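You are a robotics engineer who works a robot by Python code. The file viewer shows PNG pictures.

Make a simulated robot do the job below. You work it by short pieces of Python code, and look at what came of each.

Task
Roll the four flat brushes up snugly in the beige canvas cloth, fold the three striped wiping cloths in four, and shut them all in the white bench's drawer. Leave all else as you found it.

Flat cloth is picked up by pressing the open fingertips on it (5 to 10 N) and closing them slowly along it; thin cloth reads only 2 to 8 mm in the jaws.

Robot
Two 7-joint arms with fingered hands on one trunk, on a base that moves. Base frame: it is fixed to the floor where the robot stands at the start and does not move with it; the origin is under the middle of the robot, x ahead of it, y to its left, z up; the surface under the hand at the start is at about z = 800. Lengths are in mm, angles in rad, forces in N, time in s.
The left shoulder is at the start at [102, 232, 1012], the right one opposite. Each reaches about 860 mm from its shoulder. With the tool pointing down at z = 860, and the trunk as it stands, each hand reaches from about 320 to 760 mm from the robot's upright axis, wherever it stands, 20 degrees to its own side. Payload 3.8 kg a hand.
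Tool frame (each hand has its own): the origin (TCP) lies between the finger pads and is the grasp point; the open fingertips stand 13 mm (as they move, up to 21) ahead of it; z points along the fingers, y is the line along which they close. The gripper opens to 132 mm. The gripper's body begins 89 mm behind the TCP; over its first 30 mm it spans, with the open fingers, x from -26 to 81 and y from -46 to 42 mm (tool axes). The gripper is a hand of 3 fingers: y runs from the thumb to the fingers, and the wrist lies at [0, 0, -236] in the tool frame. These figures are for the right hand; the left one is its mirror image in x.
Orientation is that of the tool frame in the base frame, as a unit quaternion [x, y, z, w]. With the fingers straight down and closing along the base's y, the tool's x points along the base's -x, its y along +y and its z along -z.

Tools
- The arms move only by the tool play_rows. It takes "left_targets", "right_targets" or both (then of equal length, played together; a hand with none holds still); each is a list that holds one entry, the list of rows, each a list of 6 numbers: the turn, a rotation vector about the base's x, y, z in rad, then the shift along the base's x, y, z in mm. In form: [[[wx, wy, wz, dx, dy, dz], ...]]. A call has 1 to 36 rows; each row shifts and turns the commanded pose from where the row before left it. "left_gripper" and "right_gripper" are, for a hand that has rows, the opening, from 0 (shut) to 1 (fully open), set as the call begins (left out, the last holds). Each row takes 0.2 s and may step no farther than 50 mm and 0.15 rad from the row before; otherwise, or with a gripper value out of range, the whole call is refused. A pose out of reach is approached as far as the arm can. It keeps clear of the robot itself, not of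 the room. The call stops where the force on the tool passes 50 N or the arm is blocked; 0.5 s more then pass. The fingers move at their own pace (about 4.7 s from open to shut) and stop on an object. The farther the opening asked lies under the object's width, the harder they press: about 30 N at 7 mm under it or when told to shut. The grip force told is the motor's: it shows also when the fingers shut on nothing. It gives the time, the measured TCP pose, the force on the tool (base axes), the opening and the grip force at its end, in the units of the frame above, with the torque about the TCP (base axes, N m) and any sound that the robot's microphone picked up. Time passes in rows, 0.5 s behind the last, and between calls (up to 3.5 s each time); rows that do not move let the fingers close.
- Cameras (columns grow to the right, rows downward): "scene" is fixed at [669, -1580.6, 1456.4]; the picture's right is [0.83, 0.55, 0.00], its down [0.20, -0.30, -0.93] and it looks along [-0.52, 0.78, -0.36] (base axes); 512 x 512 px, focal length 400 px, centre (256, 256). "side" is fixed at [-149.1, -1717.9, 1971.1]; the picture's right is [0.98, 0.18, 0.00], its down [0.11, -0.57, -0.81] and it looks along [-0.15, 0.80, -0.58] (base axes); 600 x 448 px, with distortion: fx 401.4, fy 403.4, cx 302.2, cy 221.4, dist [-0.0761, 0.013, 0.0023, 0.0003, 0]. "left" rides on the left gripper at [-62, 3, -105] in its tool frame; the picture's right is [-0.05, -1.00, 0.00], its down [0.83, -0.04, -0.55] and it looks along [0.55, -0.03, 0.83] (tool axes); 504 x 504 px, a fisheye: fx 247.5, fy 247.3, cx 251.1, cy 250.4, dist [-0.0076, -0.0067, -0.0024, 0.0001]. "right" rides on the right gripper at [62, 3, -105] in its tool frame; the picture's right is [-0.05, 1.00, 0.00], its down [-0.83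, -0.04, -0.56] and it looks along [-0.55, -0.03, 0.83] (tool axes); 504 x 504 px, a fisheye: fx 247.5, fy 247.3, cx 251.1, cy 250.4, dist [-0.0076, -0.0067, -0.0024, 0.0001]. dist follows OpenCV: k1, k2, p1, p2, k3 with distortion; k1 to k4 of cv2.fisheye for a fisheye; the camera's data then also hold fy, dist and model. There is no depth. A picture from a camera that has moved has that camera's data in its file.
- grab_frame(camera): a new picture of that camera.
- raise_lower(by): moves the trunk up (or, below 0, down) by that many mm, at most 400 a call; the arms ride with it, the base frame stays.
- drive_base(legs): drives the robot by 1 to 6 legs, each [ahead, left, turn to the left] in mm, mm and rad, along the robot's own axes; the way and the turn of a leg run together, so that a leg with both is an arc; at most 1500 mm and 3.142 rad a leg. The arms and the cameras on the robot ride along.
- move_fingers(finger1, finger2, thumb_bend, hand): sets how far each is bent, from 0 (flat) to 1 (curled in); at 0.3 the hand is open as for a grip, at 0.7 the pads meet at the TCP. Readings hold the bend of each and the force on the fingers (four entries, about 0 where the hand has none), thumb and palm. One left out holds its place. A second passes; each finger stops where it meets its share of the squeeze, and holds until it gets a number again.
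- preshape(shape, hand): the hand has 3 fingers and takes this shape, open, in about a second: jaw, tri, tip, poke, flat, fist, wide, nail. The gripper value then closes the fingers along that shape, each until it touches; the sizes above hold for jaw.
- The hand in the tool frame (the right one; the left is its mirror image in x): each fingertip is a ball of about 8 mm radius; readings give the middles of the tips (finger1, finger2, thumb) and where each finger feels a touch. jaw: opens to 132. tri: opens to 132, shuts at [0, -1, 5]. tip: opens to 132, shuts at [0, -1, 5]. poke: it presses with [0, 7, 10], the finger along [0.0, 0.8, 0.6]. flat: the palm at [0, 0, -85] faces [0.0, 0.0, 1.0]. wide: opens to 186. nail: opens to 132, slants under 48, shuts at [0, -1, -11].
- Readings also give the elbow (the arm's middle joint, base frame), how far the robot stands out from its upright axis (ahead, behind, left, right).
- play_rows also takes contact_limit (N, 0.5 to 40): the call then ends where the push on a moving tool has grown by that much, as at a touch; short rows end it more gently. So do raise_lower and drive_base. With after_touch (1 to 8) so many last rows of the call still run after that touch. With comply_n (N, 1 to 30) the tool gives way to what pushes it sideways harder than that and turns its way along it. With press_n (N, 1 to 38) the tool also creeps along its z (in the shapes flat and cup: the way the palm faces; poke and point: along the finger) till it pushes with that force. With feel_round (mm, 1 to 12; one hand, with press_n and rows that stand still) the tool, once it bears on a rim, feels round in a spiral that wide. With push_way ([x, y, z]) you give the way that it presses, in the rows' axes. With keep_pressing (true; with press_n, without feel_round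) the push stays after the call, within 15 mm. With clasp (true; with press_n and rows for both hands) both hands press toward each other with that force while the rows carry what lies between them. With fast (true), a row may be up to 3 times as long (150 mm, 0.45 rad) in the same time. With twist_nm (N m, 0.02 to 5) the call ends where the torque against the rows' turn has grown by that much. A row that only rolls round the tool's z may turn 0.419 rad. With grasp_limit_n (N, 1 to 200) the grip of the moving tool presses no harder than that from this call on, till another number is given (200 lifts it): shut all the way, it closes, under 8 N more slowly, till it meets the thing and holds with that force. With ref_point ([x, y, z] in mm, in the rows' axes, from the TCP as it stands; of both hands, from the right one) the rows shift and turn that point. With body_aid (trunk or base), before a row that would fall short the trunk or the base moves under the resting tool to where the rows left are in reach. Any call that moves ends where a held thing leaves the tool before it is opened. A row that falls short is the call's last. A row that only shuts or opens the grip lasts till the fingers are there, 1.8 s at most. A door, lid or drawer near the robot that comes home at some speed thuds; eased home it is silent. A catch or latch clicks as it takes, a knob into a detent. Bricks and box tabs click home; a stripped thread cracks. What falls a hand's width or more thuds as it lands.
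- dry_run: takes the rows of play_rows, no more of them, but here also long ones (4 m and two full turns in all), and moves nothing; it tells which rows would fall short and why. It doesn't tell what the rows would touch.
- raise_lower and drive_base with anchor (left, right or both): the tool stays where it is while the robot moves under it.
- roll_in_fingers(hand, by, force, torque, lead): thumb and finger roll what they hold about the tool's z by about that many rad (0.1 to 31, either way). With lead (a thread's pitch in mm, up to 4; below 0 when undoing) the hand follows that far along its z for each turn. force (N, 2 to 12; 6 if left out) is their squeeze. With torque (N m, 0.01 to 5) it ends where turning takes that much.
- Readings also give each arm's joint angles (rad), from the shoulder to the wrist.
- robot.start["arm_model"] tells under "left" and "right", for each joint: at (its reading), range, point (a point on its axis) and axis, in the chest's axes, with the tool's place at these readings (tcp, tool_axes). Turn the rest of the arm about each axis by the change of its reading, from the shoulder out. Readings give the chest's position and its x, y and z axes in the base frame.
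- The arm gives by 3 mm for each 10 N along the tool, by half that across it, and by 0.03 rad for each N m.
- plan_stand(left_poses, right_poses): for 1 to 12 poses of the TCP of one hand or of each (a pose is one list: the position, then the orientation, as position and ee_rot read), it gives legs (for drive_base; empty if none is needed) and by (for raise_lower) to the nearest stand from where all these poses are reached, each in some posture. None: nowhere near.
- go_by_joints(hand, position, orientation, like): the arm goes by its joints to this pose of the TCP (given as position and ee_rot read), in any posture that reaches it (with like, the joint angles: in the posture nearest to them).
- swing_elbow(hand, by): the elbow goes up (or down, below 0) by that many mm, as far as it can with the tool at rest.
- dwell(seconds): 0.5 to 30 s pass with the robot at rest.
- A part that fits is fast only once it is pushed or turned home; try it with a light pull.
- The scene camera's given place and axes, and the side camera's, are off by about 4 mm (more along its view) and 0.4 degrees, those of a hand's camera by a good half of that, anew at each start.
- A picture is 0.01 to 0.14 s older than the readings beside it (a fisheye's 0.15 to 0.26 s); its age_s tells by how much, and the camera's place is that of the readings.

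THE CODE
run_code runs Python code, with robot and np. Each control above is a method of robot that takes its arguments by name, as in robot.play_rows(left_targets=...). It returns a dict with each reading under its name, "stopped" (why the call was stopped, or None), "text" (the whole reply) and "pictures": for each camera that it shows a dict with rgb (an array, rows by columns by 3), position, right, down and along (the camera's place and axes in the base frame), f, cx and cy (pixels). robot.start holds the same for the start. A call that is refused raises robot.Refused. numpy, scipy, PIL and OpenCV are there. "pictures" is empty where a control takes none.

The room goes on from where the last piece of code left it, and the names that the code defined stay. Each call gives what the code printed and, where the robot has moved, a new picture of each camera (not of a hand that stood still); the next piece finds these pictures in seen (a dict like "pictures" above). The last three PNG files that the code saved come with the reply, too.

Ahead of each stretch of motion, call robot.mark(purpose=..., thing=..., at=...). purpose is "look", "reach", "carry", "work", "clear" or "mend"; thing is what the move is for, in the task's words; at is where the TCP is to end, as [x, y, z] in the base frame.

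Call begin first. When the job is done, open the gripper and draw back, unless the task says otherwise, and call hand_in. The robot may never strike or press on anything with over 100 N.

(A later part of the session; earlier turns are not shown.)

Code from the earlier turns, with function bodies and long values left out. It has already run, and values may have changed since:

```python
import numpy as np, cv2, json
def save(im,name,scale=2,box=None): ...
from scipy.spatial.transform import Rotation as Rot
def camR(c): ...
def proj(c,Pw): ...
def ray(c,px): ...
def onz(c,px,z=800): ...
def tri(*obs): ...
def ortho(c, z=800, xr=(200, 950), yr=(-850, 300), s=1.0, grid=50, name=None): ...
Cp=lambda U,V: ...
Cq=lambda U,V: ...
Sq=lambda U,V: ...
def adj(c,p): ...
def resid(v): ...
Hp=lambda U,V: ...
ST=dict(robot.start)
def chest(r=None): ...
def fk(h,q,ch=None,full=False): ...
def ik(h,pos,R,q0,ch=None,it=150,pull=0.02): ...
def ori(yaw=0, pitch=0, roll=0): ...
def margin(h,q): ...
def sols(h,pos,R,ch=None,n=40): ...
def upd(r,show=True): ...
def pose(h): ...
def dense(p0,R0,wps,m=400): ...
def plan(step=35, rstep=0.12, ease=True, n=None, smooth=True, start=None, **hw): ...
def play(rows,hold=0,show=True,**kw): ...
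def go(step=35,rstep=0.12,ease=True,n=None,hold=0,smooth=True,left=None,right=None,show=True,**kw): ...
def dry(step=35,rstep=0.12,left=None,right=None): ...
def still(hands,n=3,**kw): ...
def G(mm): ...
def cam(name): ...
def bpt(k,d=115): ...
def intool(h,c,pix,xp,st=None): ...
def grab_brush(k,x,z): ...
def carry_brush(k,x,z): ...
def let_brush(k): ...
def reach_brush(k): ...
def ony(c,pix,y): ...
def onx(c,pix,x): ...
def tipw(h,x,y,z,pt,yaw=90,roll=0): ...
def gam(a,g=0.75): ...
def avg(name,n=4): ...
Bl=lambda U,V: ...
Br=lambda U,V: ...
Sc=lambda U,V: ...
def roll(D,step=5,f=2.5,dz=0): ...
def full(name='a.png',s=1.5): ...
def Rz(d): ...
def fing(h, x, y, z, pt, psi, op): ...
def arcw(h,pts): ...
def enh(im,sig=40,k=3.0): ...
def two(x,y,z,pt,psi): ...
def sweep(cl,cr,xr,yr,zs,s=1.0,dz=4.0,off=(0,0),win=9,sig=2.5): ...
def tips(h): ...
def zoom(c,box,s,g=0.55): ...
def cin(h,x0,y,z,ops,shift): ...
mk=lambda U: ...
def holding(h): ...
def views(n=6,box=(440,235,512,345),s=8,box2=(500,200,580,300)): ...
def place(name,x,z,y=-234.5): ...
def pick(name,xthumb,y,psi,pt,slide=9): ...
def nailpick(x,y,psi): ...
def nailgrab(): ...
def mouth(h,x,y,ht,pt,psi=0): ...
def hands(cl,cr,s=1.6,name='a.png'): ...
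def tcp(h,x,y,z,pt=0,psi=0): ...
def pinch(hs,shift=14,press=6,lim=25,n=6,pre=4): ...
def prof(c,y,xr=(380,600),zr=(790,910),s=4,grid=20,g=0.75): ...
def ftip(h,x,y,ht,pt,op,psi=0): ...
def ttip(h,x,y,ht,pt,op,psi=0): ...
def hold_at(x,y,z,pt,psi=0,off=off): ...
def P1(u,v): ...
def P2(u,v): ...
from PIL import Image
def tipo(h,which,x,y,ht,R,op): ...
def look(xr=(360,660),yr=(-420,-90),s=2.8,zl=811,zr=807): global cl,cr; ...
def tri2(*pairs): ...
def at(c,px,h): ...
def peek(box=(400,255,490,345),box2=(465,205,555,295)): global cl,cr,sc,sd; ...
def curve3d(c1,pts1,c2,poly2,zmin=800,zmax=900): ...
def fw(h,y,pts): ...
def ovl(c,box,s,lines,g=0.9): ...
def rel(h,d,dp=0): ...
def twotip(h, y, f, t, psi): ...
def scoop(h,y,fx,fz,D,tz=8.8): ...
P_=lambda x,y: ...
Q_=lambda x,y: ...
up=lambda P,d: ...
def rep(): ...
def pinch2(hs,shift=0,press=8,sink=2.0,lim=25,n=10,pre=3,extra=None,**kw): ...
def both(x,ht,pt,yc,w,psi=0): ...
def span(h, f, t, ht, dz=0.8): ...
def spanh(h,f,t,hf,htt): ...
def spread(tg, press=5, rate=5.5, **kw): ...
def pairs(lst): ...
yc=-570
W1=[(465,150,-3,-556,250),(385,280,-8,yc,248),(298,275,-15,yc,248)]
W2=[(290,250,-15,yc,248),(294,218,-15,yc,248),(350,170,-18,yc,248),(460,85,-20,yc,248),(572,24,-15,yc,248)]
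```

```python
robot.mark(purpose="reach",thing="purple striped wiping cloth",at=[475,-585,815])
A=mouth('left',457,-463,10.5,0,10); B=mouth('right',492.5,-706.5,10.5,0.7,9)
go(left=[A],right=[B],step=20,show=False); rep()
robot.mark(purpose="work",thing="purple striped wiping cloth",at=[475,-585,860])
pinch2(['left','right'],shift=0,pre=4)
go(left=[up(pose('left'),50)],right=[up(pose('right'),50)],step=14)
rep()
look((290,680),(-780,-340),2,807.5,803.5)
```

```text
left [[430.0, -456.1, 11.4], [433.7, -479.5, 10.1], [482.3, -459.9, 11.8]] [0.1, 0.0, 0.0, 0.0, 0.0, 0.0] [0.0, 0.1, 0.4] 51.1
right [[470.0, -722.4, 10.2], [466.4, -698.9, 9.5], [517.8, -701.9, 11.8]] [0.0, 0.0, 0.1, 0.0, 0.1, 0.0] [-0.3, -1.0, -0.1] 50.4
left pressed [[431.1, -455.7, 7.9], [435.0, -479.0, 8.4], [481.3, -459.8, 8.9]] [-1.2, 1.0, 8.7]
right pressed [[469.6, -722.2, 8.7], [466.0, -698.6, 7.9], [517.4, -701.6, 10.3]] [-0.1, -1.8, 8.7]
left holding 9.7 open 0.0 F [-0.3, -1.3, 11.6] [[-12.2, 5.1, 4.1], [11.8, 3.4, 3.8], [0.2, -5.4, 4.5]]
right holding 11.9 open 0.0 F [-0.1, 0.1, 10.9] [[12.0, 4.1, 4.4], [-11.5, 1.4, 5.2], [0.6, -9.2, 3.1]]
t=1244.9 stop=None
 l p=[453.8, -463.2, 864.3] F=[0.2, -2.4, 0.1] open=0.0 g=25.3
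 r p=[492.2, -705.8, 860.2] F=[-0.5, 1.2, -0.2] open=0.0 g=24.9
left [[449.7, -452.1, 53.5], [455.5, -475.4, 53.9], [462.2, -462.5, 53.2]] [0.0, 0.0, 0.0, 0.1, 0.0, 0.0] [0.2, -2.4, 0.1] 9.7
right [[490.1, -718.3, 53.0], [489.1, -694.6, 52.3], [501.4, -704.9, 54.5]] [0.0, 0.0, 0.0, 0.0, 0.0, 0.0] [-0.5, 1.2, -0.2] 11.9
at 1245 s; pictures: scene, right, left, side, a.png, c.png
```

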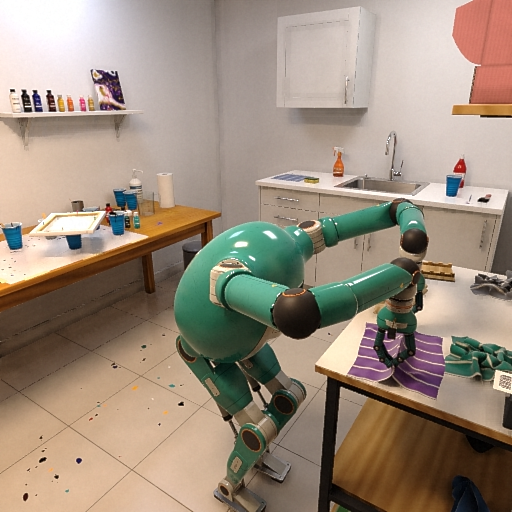

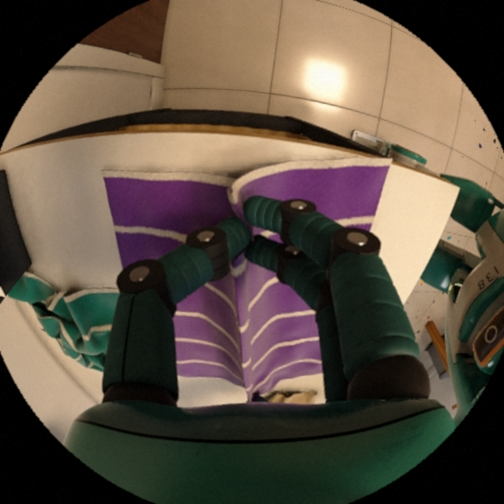

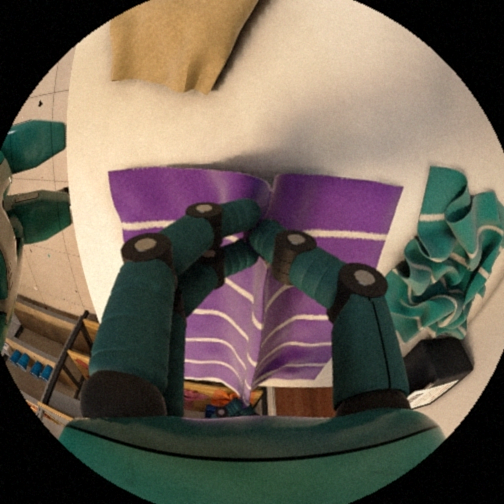

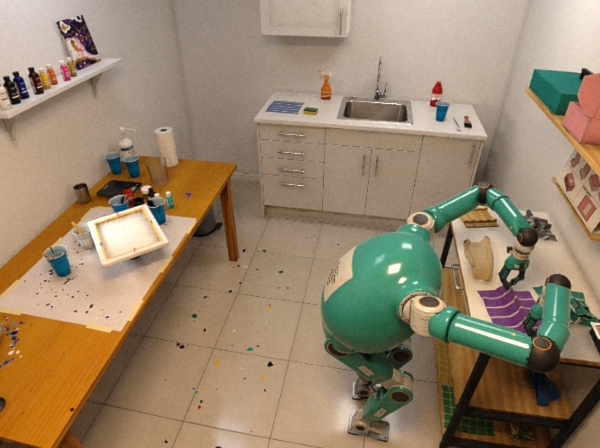

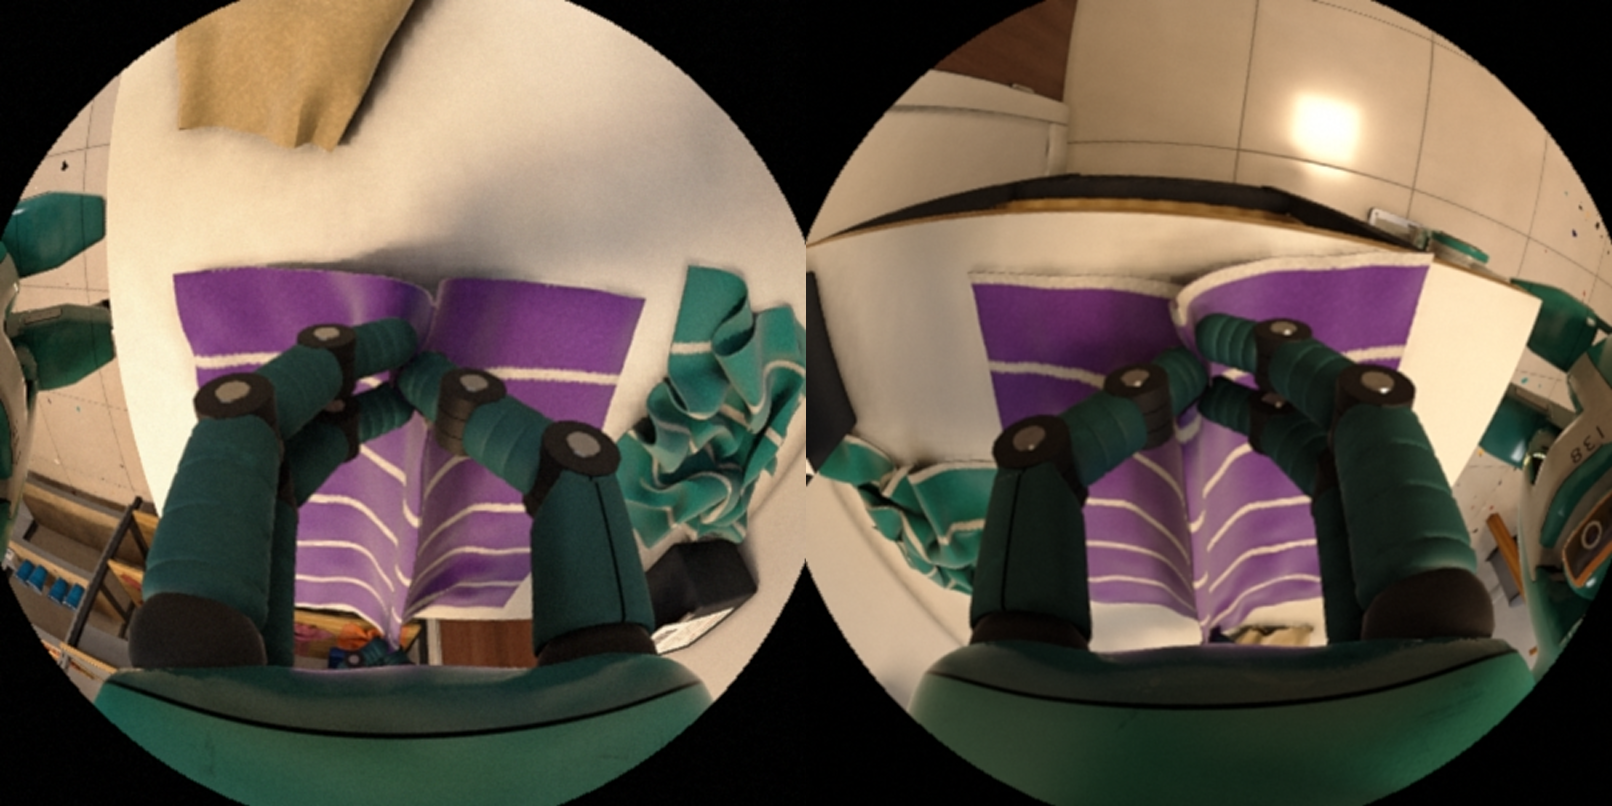

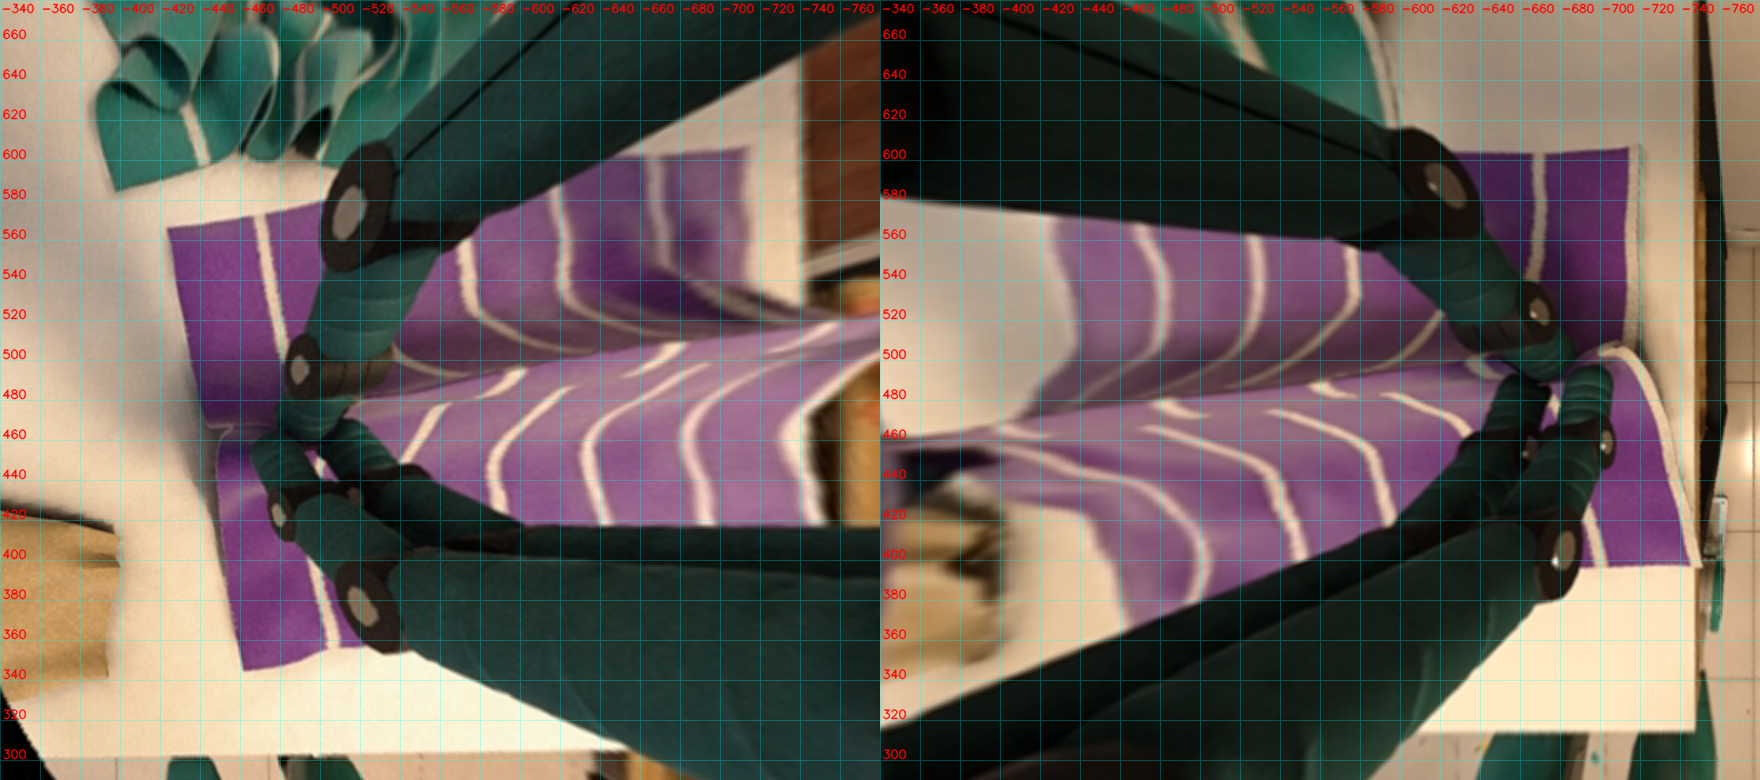

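```python
robot.mark(purpose="work",thing="purple striped wiping cloth",at=[295,-570,970])
yc=-570
W1=[(460,135,-2,-580,244,6),(385,172,-8,yc,244,2),(295,165,-15,yc,244,0)]
go(**pairs(W1),step=28,hold=2); rep()
peek((290,240,410,390),(400,200,580,380))
```

```text
t=1247.9 stop=None
 l p=[293.2, -448.8, 975.6] F=[-0.3, -2.1, 0.1] open=0.0 g=24.7
 r p=[295.8, -692.6, 972.9] F=[-0.1, 0.8, -0.1] open=0.0 g=25.4
left [[290.2, -436.6, 166.3], [292.0, -460.6, 166.2], [300.3, -449.0, 163.3]] [0.1, 0.0, 0.1, 0.0, 0.0, 0.1] [-0.3, -2.1, 0.1] 9.7
right [[291.6, -704.9, 166.8], [293.1, -681.1, 165.5], [303.9, -693.2, 164.8]] [0.1, 0.1, 0.0, 0.0, 0.0, 0.0] [-0.1, 0.8, -0.1] 11.4
at 1249 s; pictures: scene, right, left, side, a.png, b.png
```

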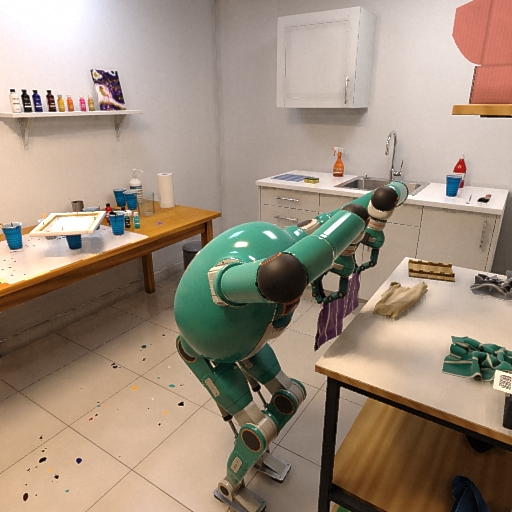

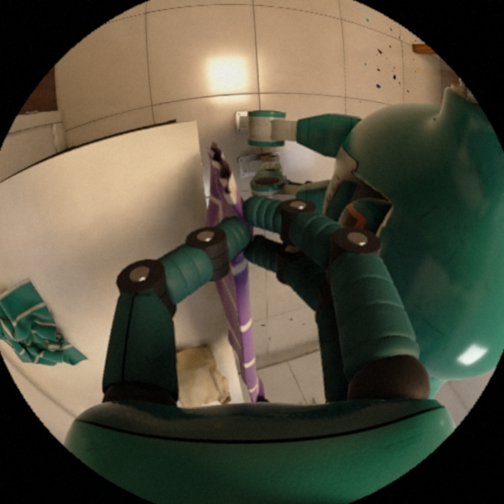

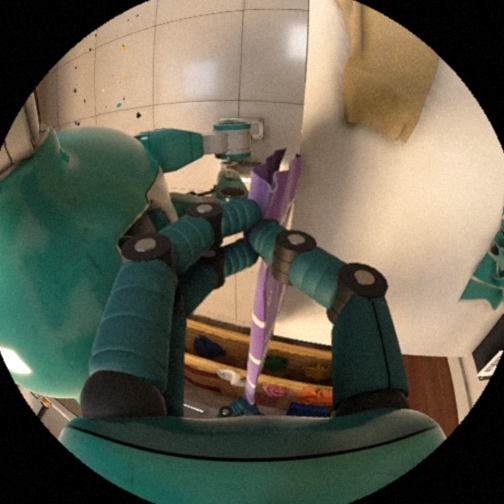

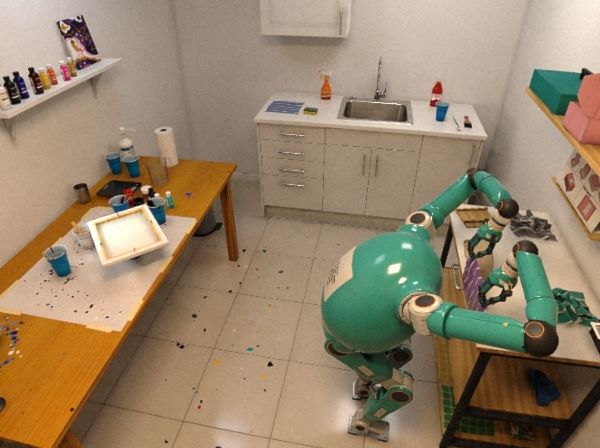

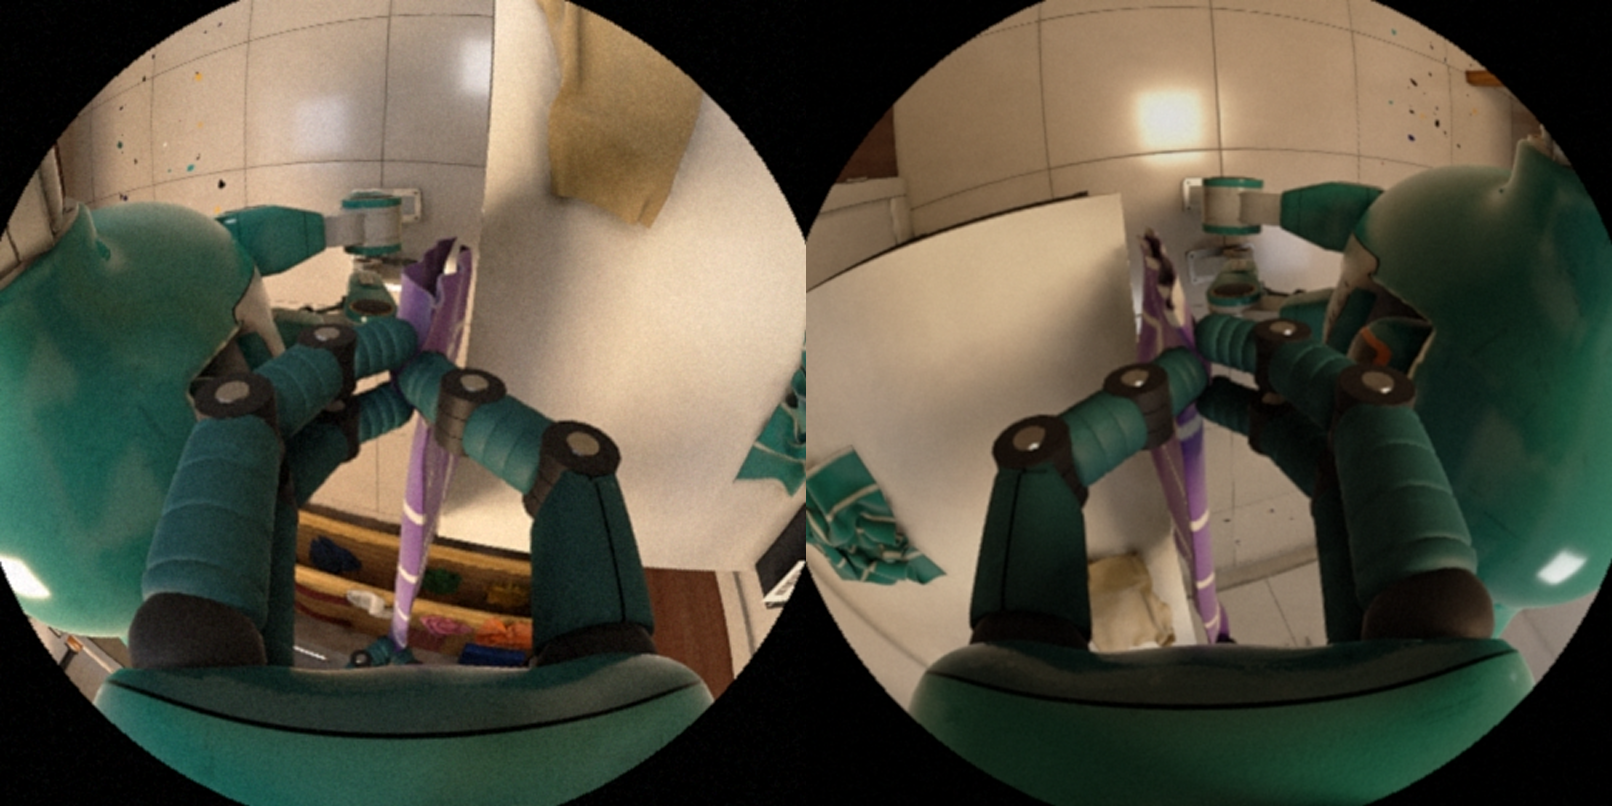

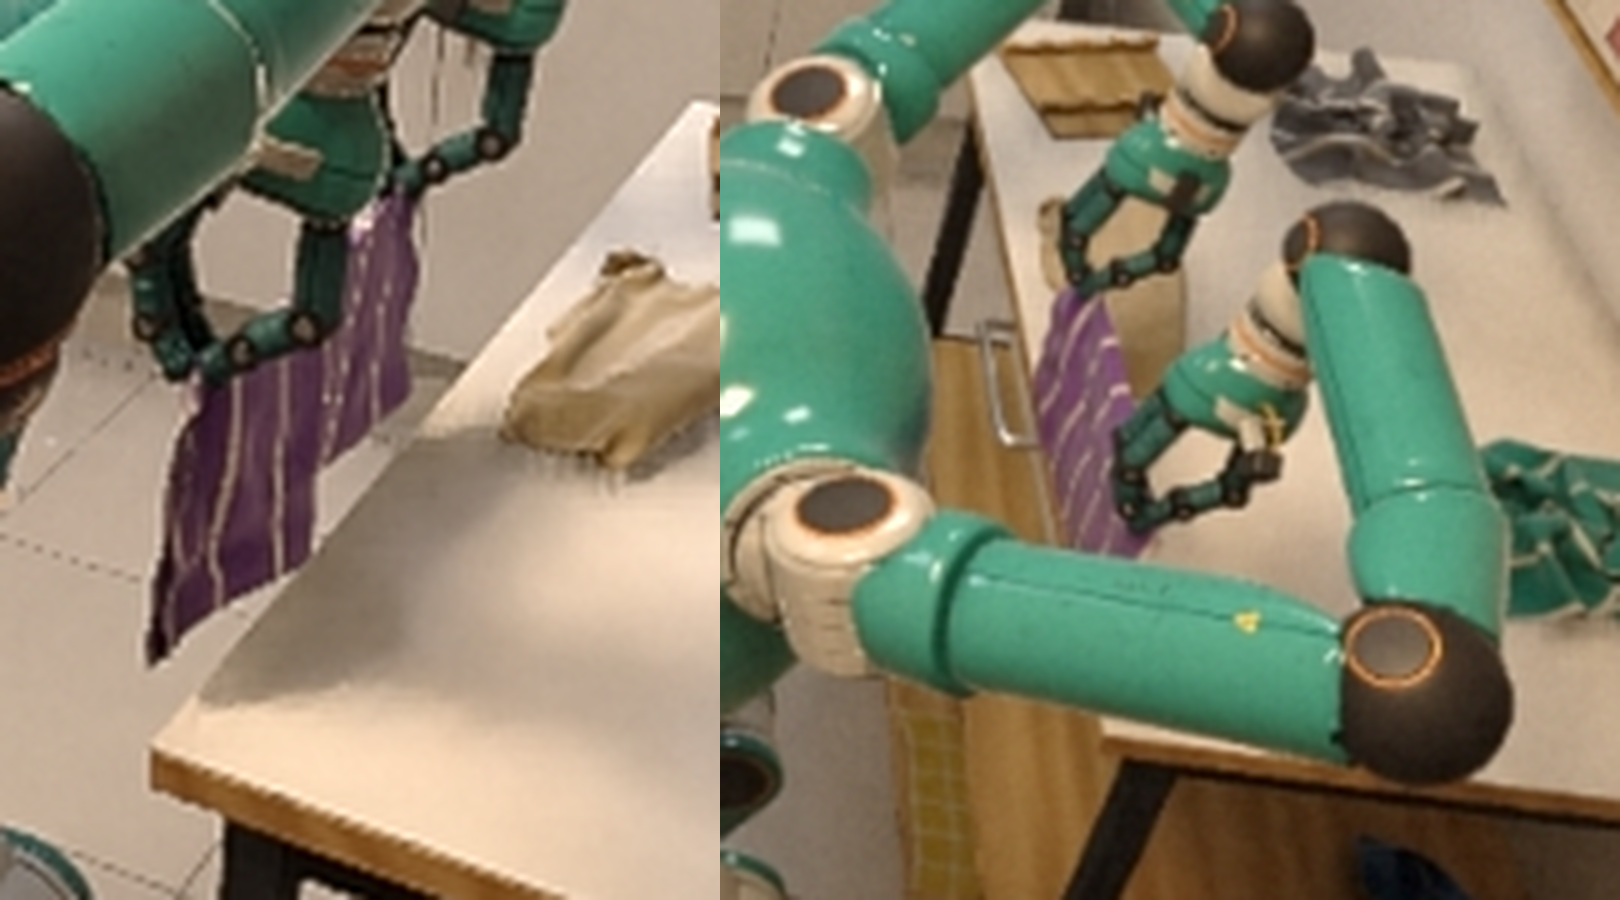

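```python
robot.mark(purpose="work",thing="purple striped wiping cloth",at=[495,-570,825])
W2=[(282,140,-15,yc,244),(288,108,-17,yc,244),(345,68,-20,yc,244),(430,36,-24,yc,244),(495,19,-25,yc,244)]
go(**pairs(W2),step=22,hold=1); rep()
look((290,620),(-780,-340),2,808.5,804.5)
```

```text
t=1252.8 stop=None
 l p=[493.1, -447.7, 830.4] F=[-0.9, -2.2, 0.4] open=0.0 g=25.3
 r p=[497.1, -691.4, 825.8] F=[-0.3, 0.9, 0.3] open=0.0 g=25.1
left [[489.8, -435.5, 22.3], [491.4, -459.5, 21.8], [499.1, -447.9, 17.4]] [0.0, 0.0, 0.0, 0.0, 0.0, 0.0] [-0.9, -2.2, 0.4] 9.7
right [[492.4, -703.7, 20.4], [493.6, -679.9, 19.0], [504.1, -692.0, 16.4]] [0.0, 0.0, 0.0, 0.1, 0.1, 0.1] [-0.3, 0.9, 0.3] 11.4
at 1253 s; pictures: scene, right, left, side, a.png, c.png
```

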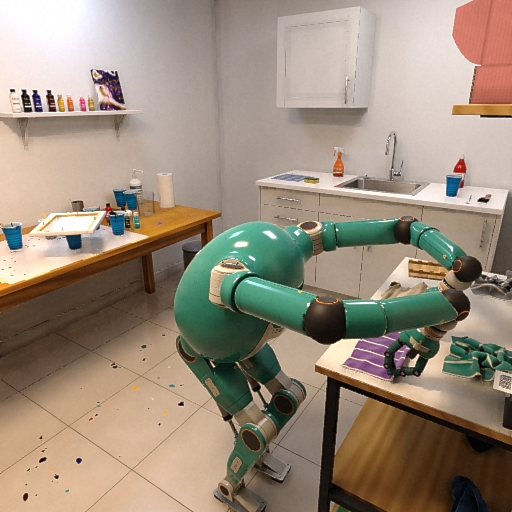

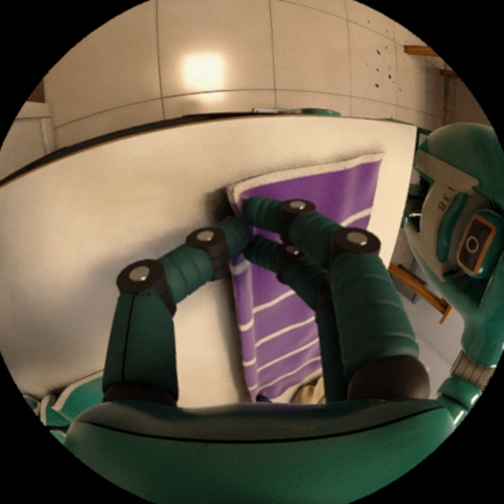

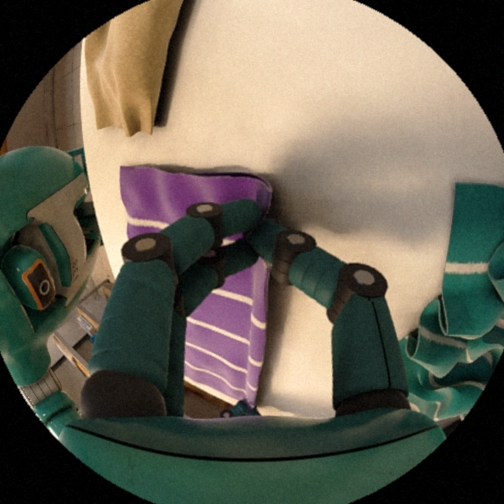

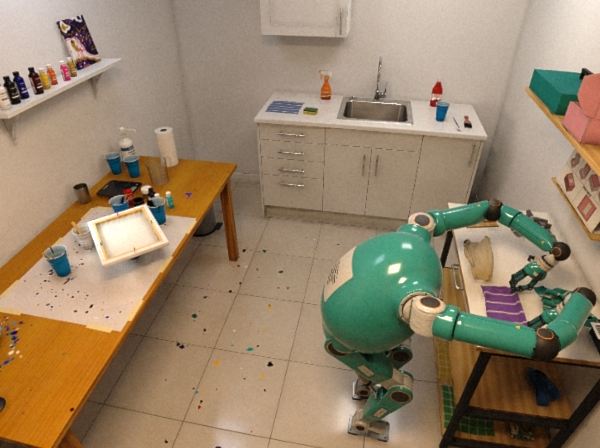

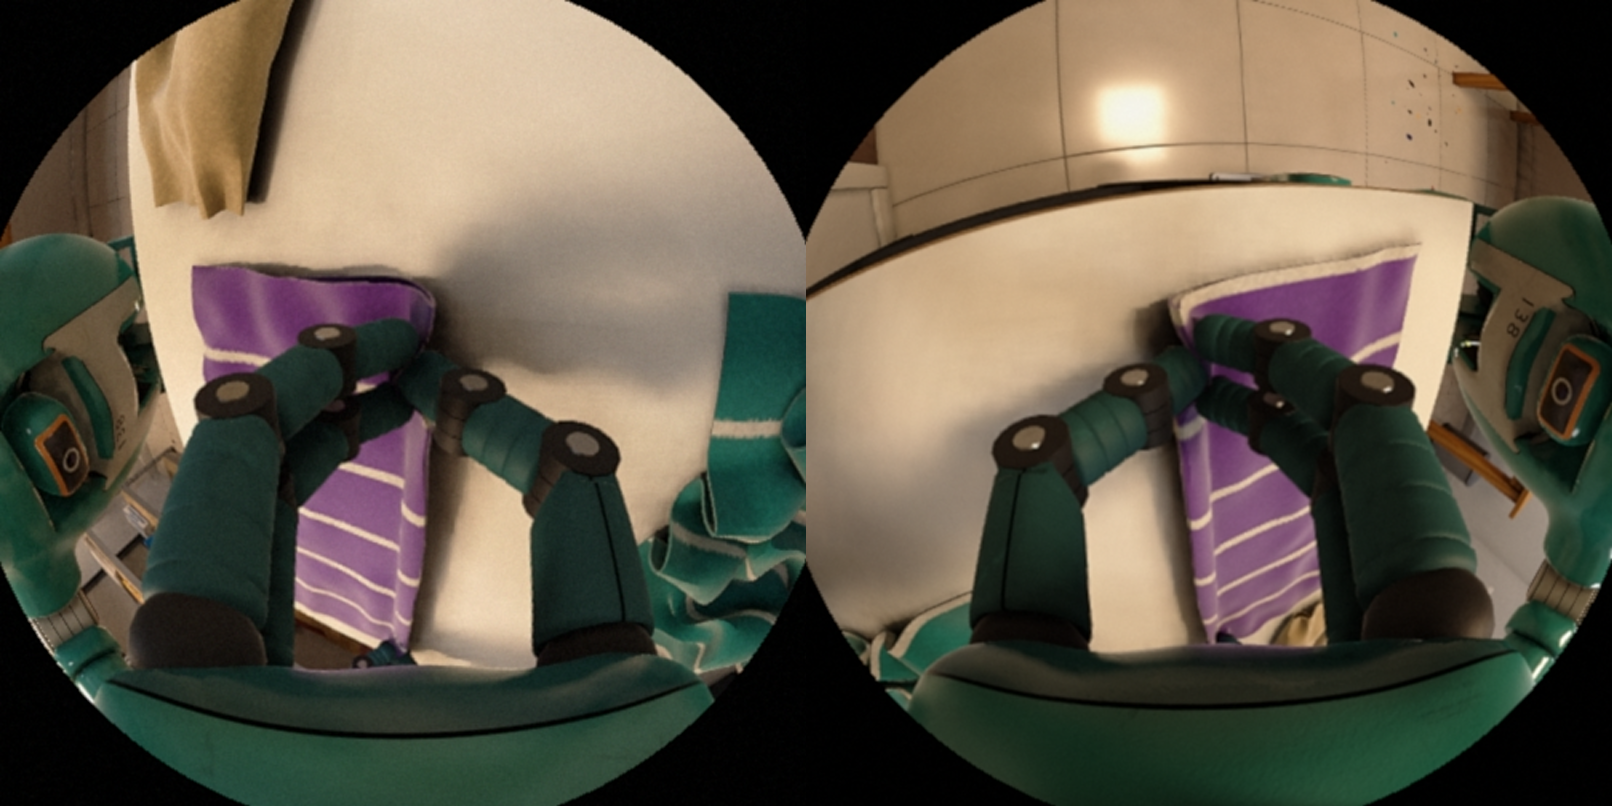

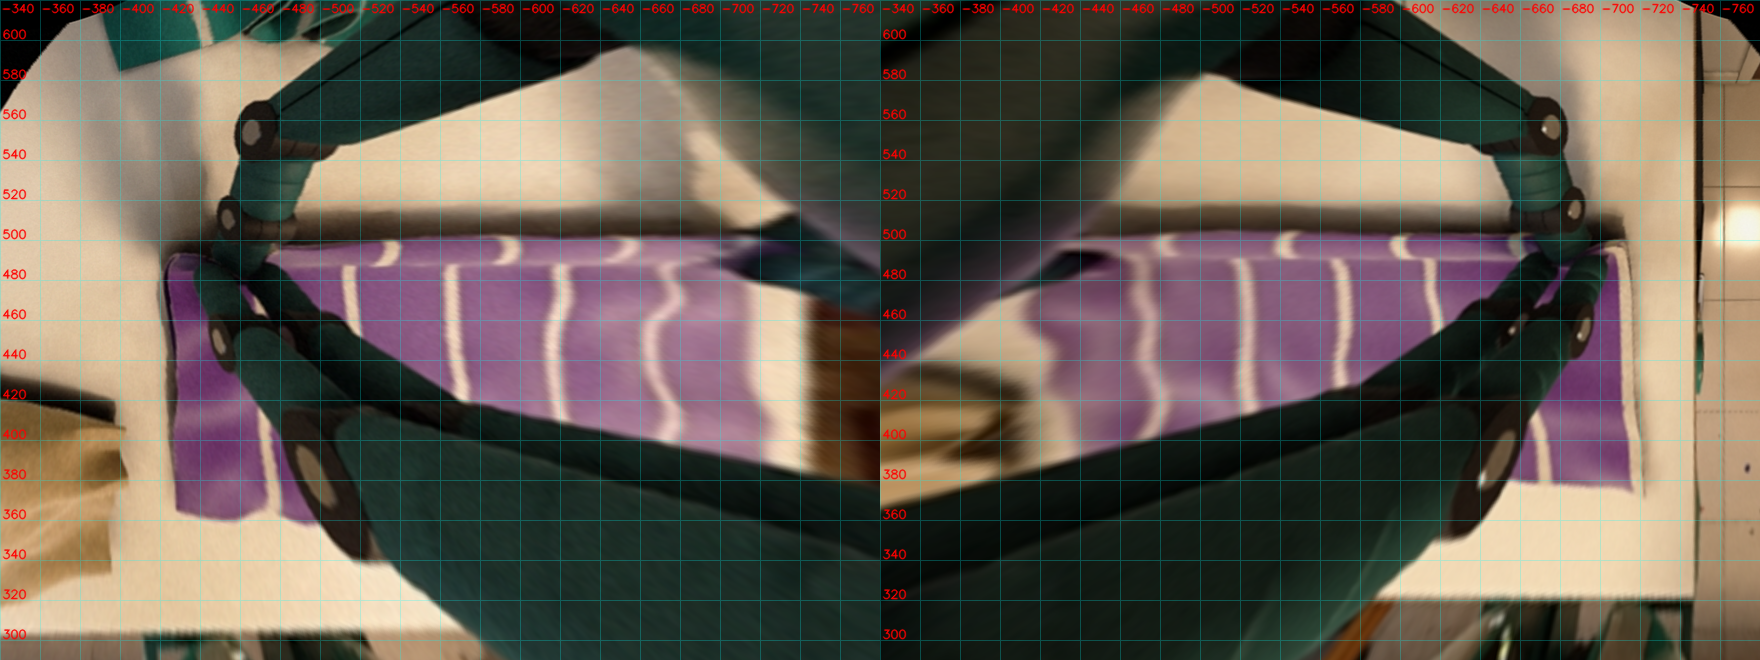

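```python
robot.mark(purpose="reach",thing="purple striped wiping cloth",at=[435,-571,875])
go(**pairs([(505,22,-22,yc,244),(516,32,-16,yc,244)]),n=7,ease=False,left_gripper=G(36),right_gripper=G(36),show=False); print(ST['stopped']); rep()
W=[(510,65,-8,yc,238,-8),(470,85,0,yc,180,-48),(436,70,0,-571,112,-90)]
dry(**pairs(W))
go(**pairs(W),step=30,rstep=0.14,hold=1); rep()
look((290,620),(-780,-340),2,808.5,804.5)
```

```text
None
left [[491.6, -435.5, 39.5], [491.1, -460.0, 39.5], [543.8, -448.2, 25.0]] [0.0, 0.0, 0.1, 0.0, 0.1, 0.1] [-0.7, -0.2, 0.1] 54.5
right [[491.4, -703.7, 37.7], [492.2, -680.8, 39.5], [543.4, -692.4, 25.2]] [0.0, 0.0, 0.1, 0.1, 0.0, 0.1] [0.0, -1.2, -0.4] 53.3
16 rows: every row is in reach
left fingertips at the last pose, as now bent (base frame): [[502.0, -545.0, 876.0], [478.0, -545.0, 876.0], [490.0, -599.0, 877.0]]
right fingertips at the last pose, as now bent (base frame): [[368.0, -545.0, 871.0], [392.0, -545.0, 872.0], [380.0, -598.0, 874.0]]
t=1258.0 stop=None
 l p=[489.4, -571.1, 881.6] F=[-0.3, -0.2, 0.5] open=36.7 g=0.2
 r p=[379.6, -570.7, 877.5] F=[-0.2, -1.0, -0.2] open=36.6 g=0.1
left [[504.9, -545.4, 70.1], [480.4, -544.9, 69.6], [492.2, -599.6, 70.4]] [0.1, 0.1, 0.0, 0.0, 0.1, 0.0] [-0.3, -0.2, 0.5] 54.5
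right [[368.4, -544.8, 68.2], [391.3, -545.0, 70.3], [379.6, -598.2, 71.1]] [0.1, 0.0, 0.1, 0.0, 0.0, 0.0] [-0.2, -1.0, -0.2] 53.3
at 1258 s; pictures: scene, right, left, side, a.png, c.png
```

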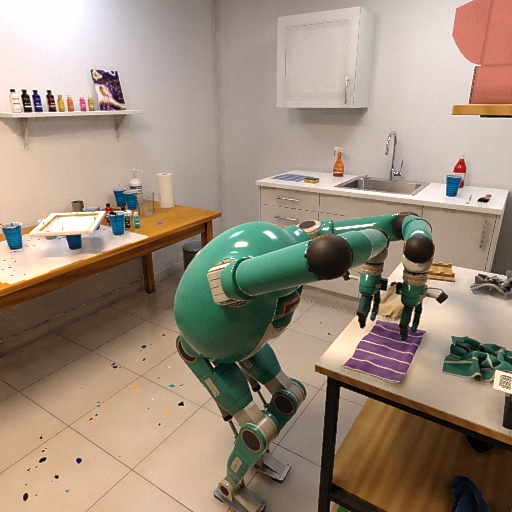

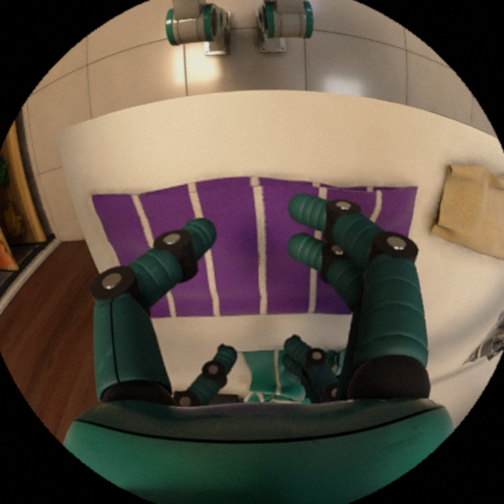

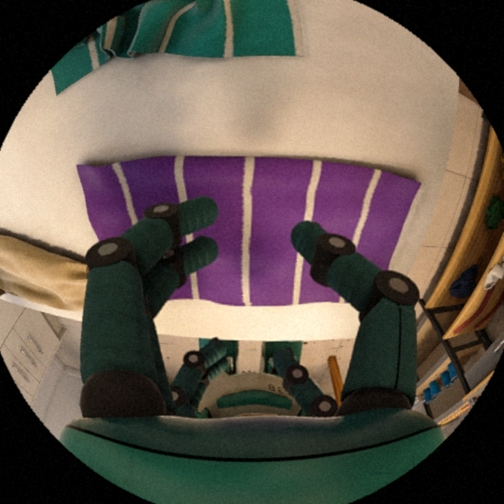

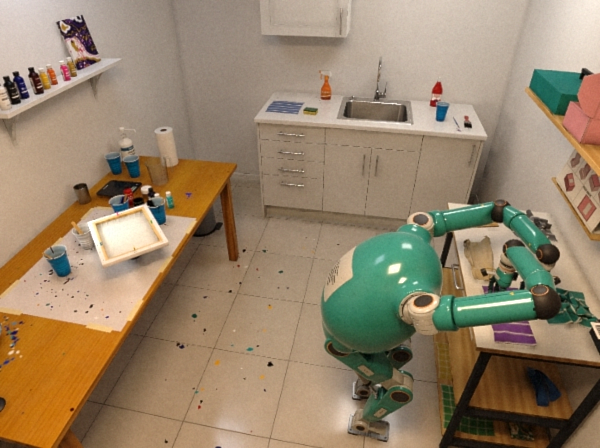

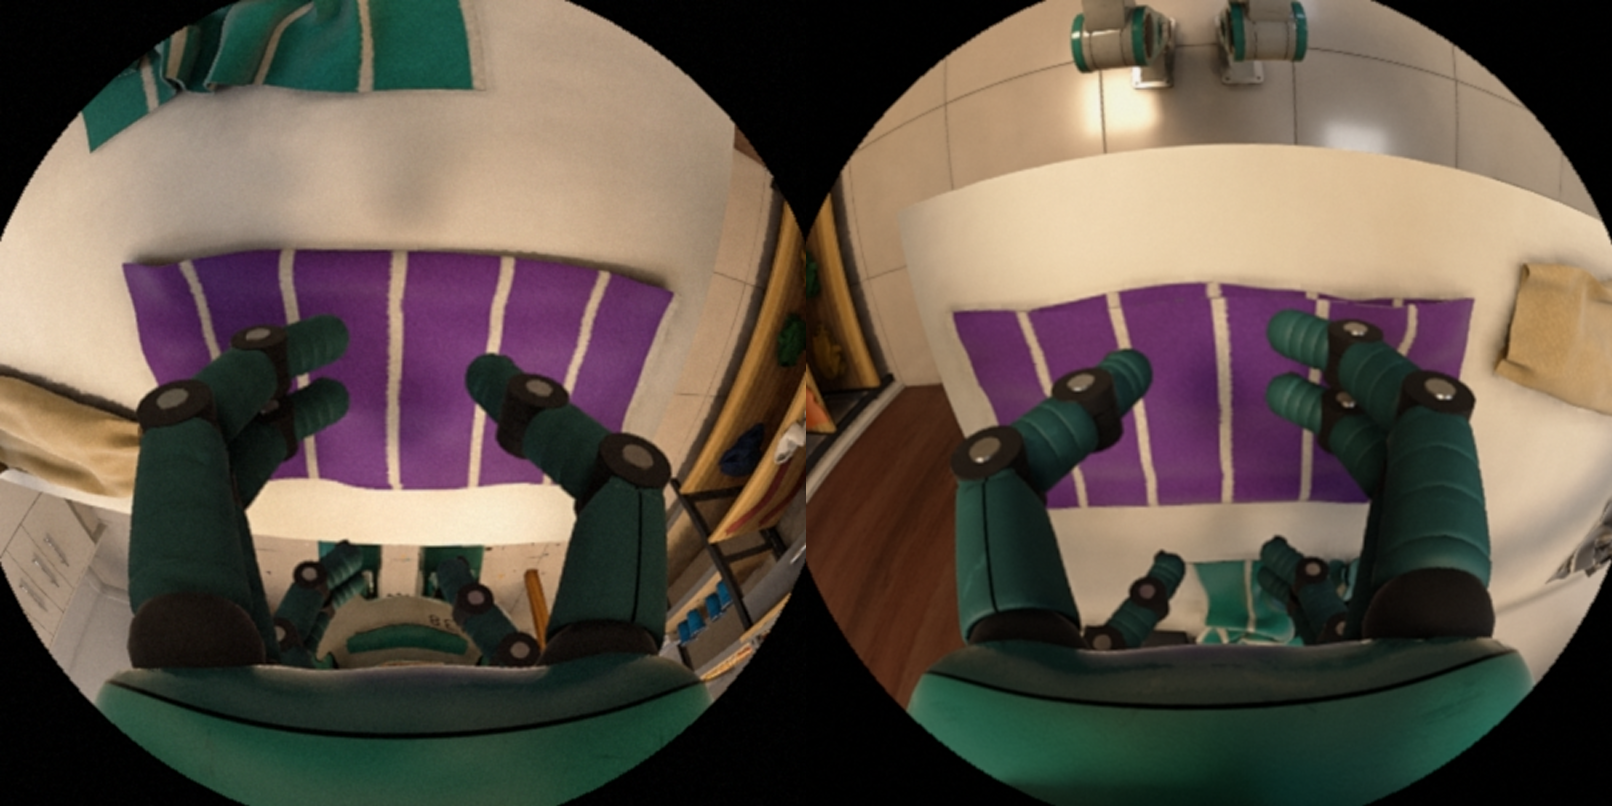

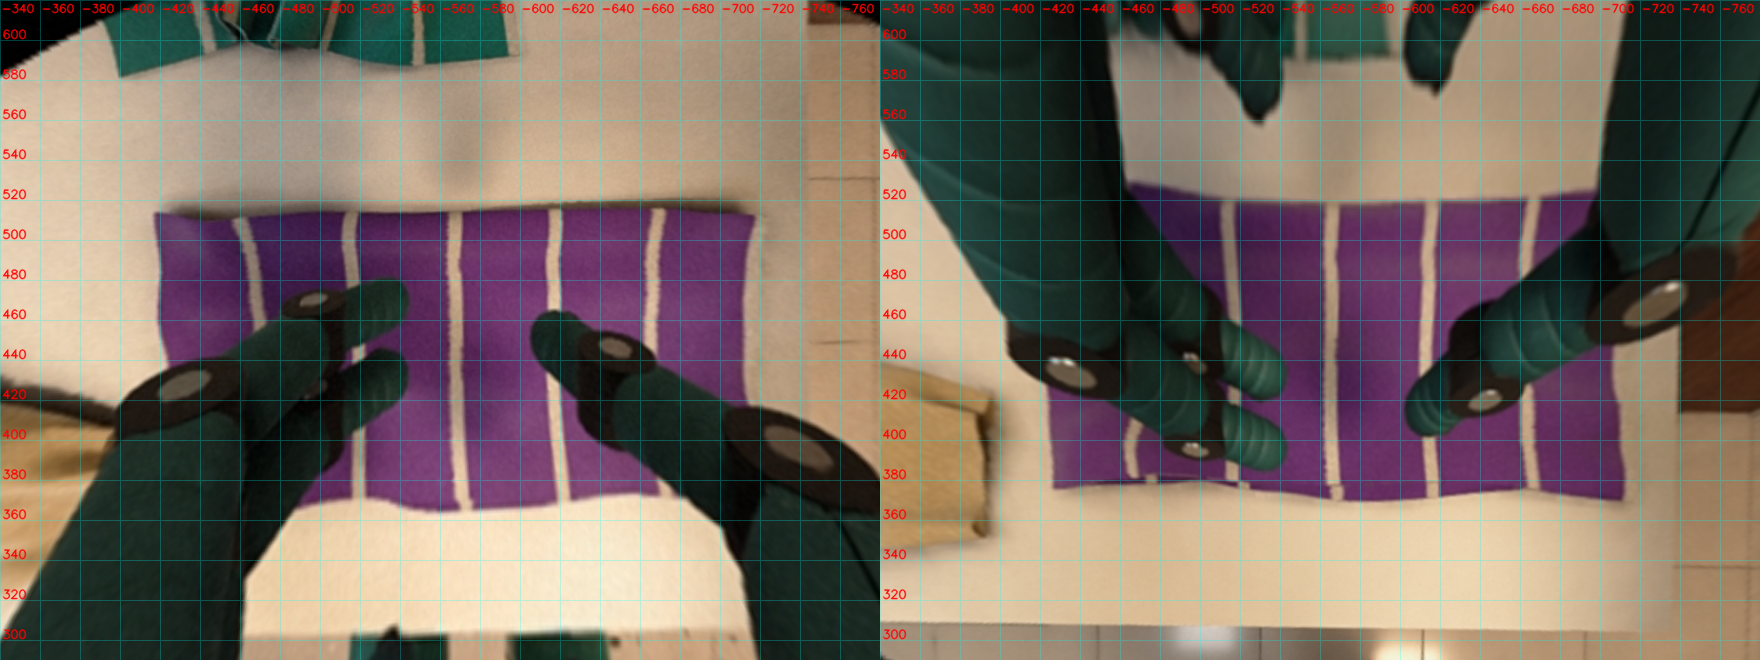

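```python
def pair2(x,ht,pt,yc,w,psi,tilt=0):
    L,R_=both(x,ht,pt,yc,w,psi); out=[]
    for (p,Rm),s in((L,1),(R_,-1)):
        m=p+5*Rm[:,2]; ax=np.array([np.cos(np.radians(psi)),np.sin(np.radians(psi)),0])
        R2=Rot.from_rotvec(-s*np.radians(tilt)*ax).as_matrix()@Rm; out.append((m-5*R2[:,2],R2))
    return out
def pairs(lst):
    P=[pair2(*a) if len(a)>5 else pair2(*a,0) for a in lst]; return dict(left=[p[0] for p in P],right=[p[1] for p in P])
print(pair2(448,10,0,-570,100,-90,2)[0][1][:,2])
for w,t in((104,0),(98,0),(92,0),(98,1.5),(92,2)):
    print(w,t); dry(**pairs([(448,10,0,-570,w,-90,t)]))
for w,t in((104,0),(98,0),(98,3)):
    print('carry',w,t); dry(**pairs([(448,170,0,-570,w,-90,t),(450,170,0,-570,w,-45,t),(480,170,0,-570,w,0,t),(500,20,25,-570,w,0,t)]))
```

```text
[-3.48994967e-02 -2.13697785e-18 -9.99390827e-01]
104 0
4 rows: every row is in reach
left fingertips at the last pose, as now bent (base frame): [[509.0, -544.0, 816.0], [485.0, -544.0, 816.0], [497.0, -598.0, 817.0]]
right fingertips at the last pose, as now bent (base frame): [[384.0, -544.0, 812.0], [408.0, -544.0, 813.0], [397.0, -597.0, 814.0]]
98 0
4 rows: every row is in reach
left fingertips at the last pose, as now bent (base frame): [[506.0, -544.0, 816.0], [482.0, -544.0, 816.0], [494.0, -598.0, 817.0]]
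right fingertips at the last pose, as now bent (base frame): [[387.0, -544.0, 812.0], [411.0, -544.0, 813.0], [400.0, -597.0, 814.0]]
92 0
4 rows: every row is in reach
left fingertips at the last pose, as now bent (base frame): [[503.0, -544.0, 816.0], [479.0, -544.0, 816.0], [491.0, -598.0, 817.0]]
right fingertips at the last pose, as now bent (base frame): [[390.0, -544.0, 812.0], [414.0, -544.0, 813.0], [403.0, -597.0, 814.0]]
98 1.5
4 rows: every row is in reach
left fingertips at the last pose, as now bent (base frame): [[506.0, -544.0, 816.0], [482.0, -544.0, 816.0], [494.0, -598.0, 817.0]]
right fingertips at the last pose, as now bent (base frame): [[387.0, -544.0, 812.0], [411.0, -544.0, 813.0], [400.0, -597.0, 814.0]]
92 2
4 rows: every row is in reach
left fingertips at the last pose, as now bent (base frame): [[503.0, -544.0, 816.0], [479.0, -544.0, 817.0], [491.0, -598.0, 817.0]]
right fingertips at the last pose, as now bent (base frame): [[390.0, -544.0, 812.0], [414.0, -544.0, 813.0], [402.0, -597.0, 814.0]]
carry 104 0
22 rows: every row is in reach
left fingertips at the last pose, as now bent (base frame): [[474.0, -506.0, 815.0], [474.0, -530.0, 815.0], [522.0, -518.0, 839.0]]
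right fingertips at the last pose, as now bent (base frame): [[477.0, -634.0, 811.0], [477.0, -610.0, 812.0], [524.0, -622.0, 835.0]]
carry 98 0
22 rows: every row is in reach
left fingertips at the last pose, as now bent (base frame): [[474.0, -509.0, 815.0], [474.0, -533.0, 815.0], [522.0, -521.0, 839.0]]
right fingertips at the last pose, as now bent (base frame): [[477.0, -631.0, 811.0], [477.0, -607.0, 812.0], [525.0, -619.0, 835.0]]
carry 98 3
22 rows: every row is in reach
left fingertips at the last pose, as now bent (base frame): [[474.0, -509.0, 815.0], [474.0, -533.0, 816.0], [522.0, -520.0, 839.0]]
right fingertips at the last pose, as now bent (base frame): [[477.0, -631.0, 811.0], [477.0, -607.0, 813.0], [525.0, -620.0, 835.0]]
at 1258 s; pictures: scene, side
```

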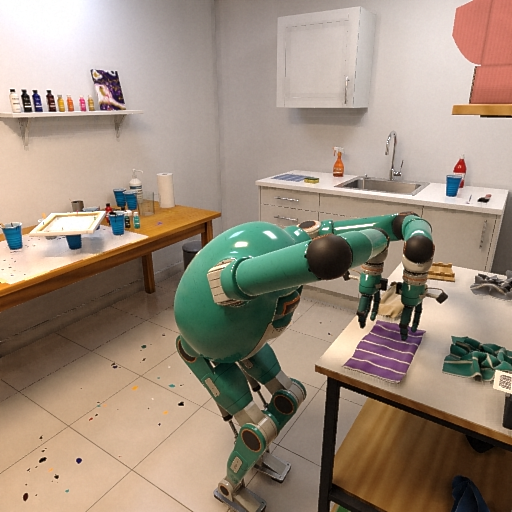

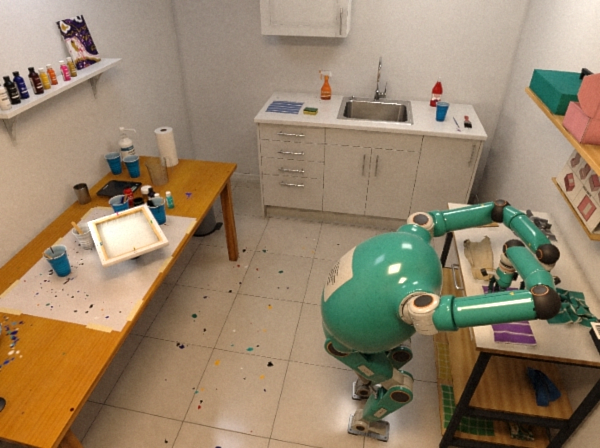

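```python
sc=avg('scene',4); sd=avg('side',4)
a=zoom(sc,(330,200,460,350),6,0.8); b=zoom(sd,(470,195,590,345),6,0.8)
Image.fromarray(np.hstack([a,b])).save('b.png')
print(ST['left_elbow'],ST['right_elbow'],ST['left_joint angles'],ST['right_joint angles'])
```

```text
[393.0, -289.9, 1087.2] [372.1, -864.0, 1162.1] [2.288, 0.817, -1.312, 1.641, -1.337, 1.651, -0.227] [2.573, 0.773, -1.569, 1.936, 2.005, -1.372, 0.068]
at 1258 s; pictures: b.png
```

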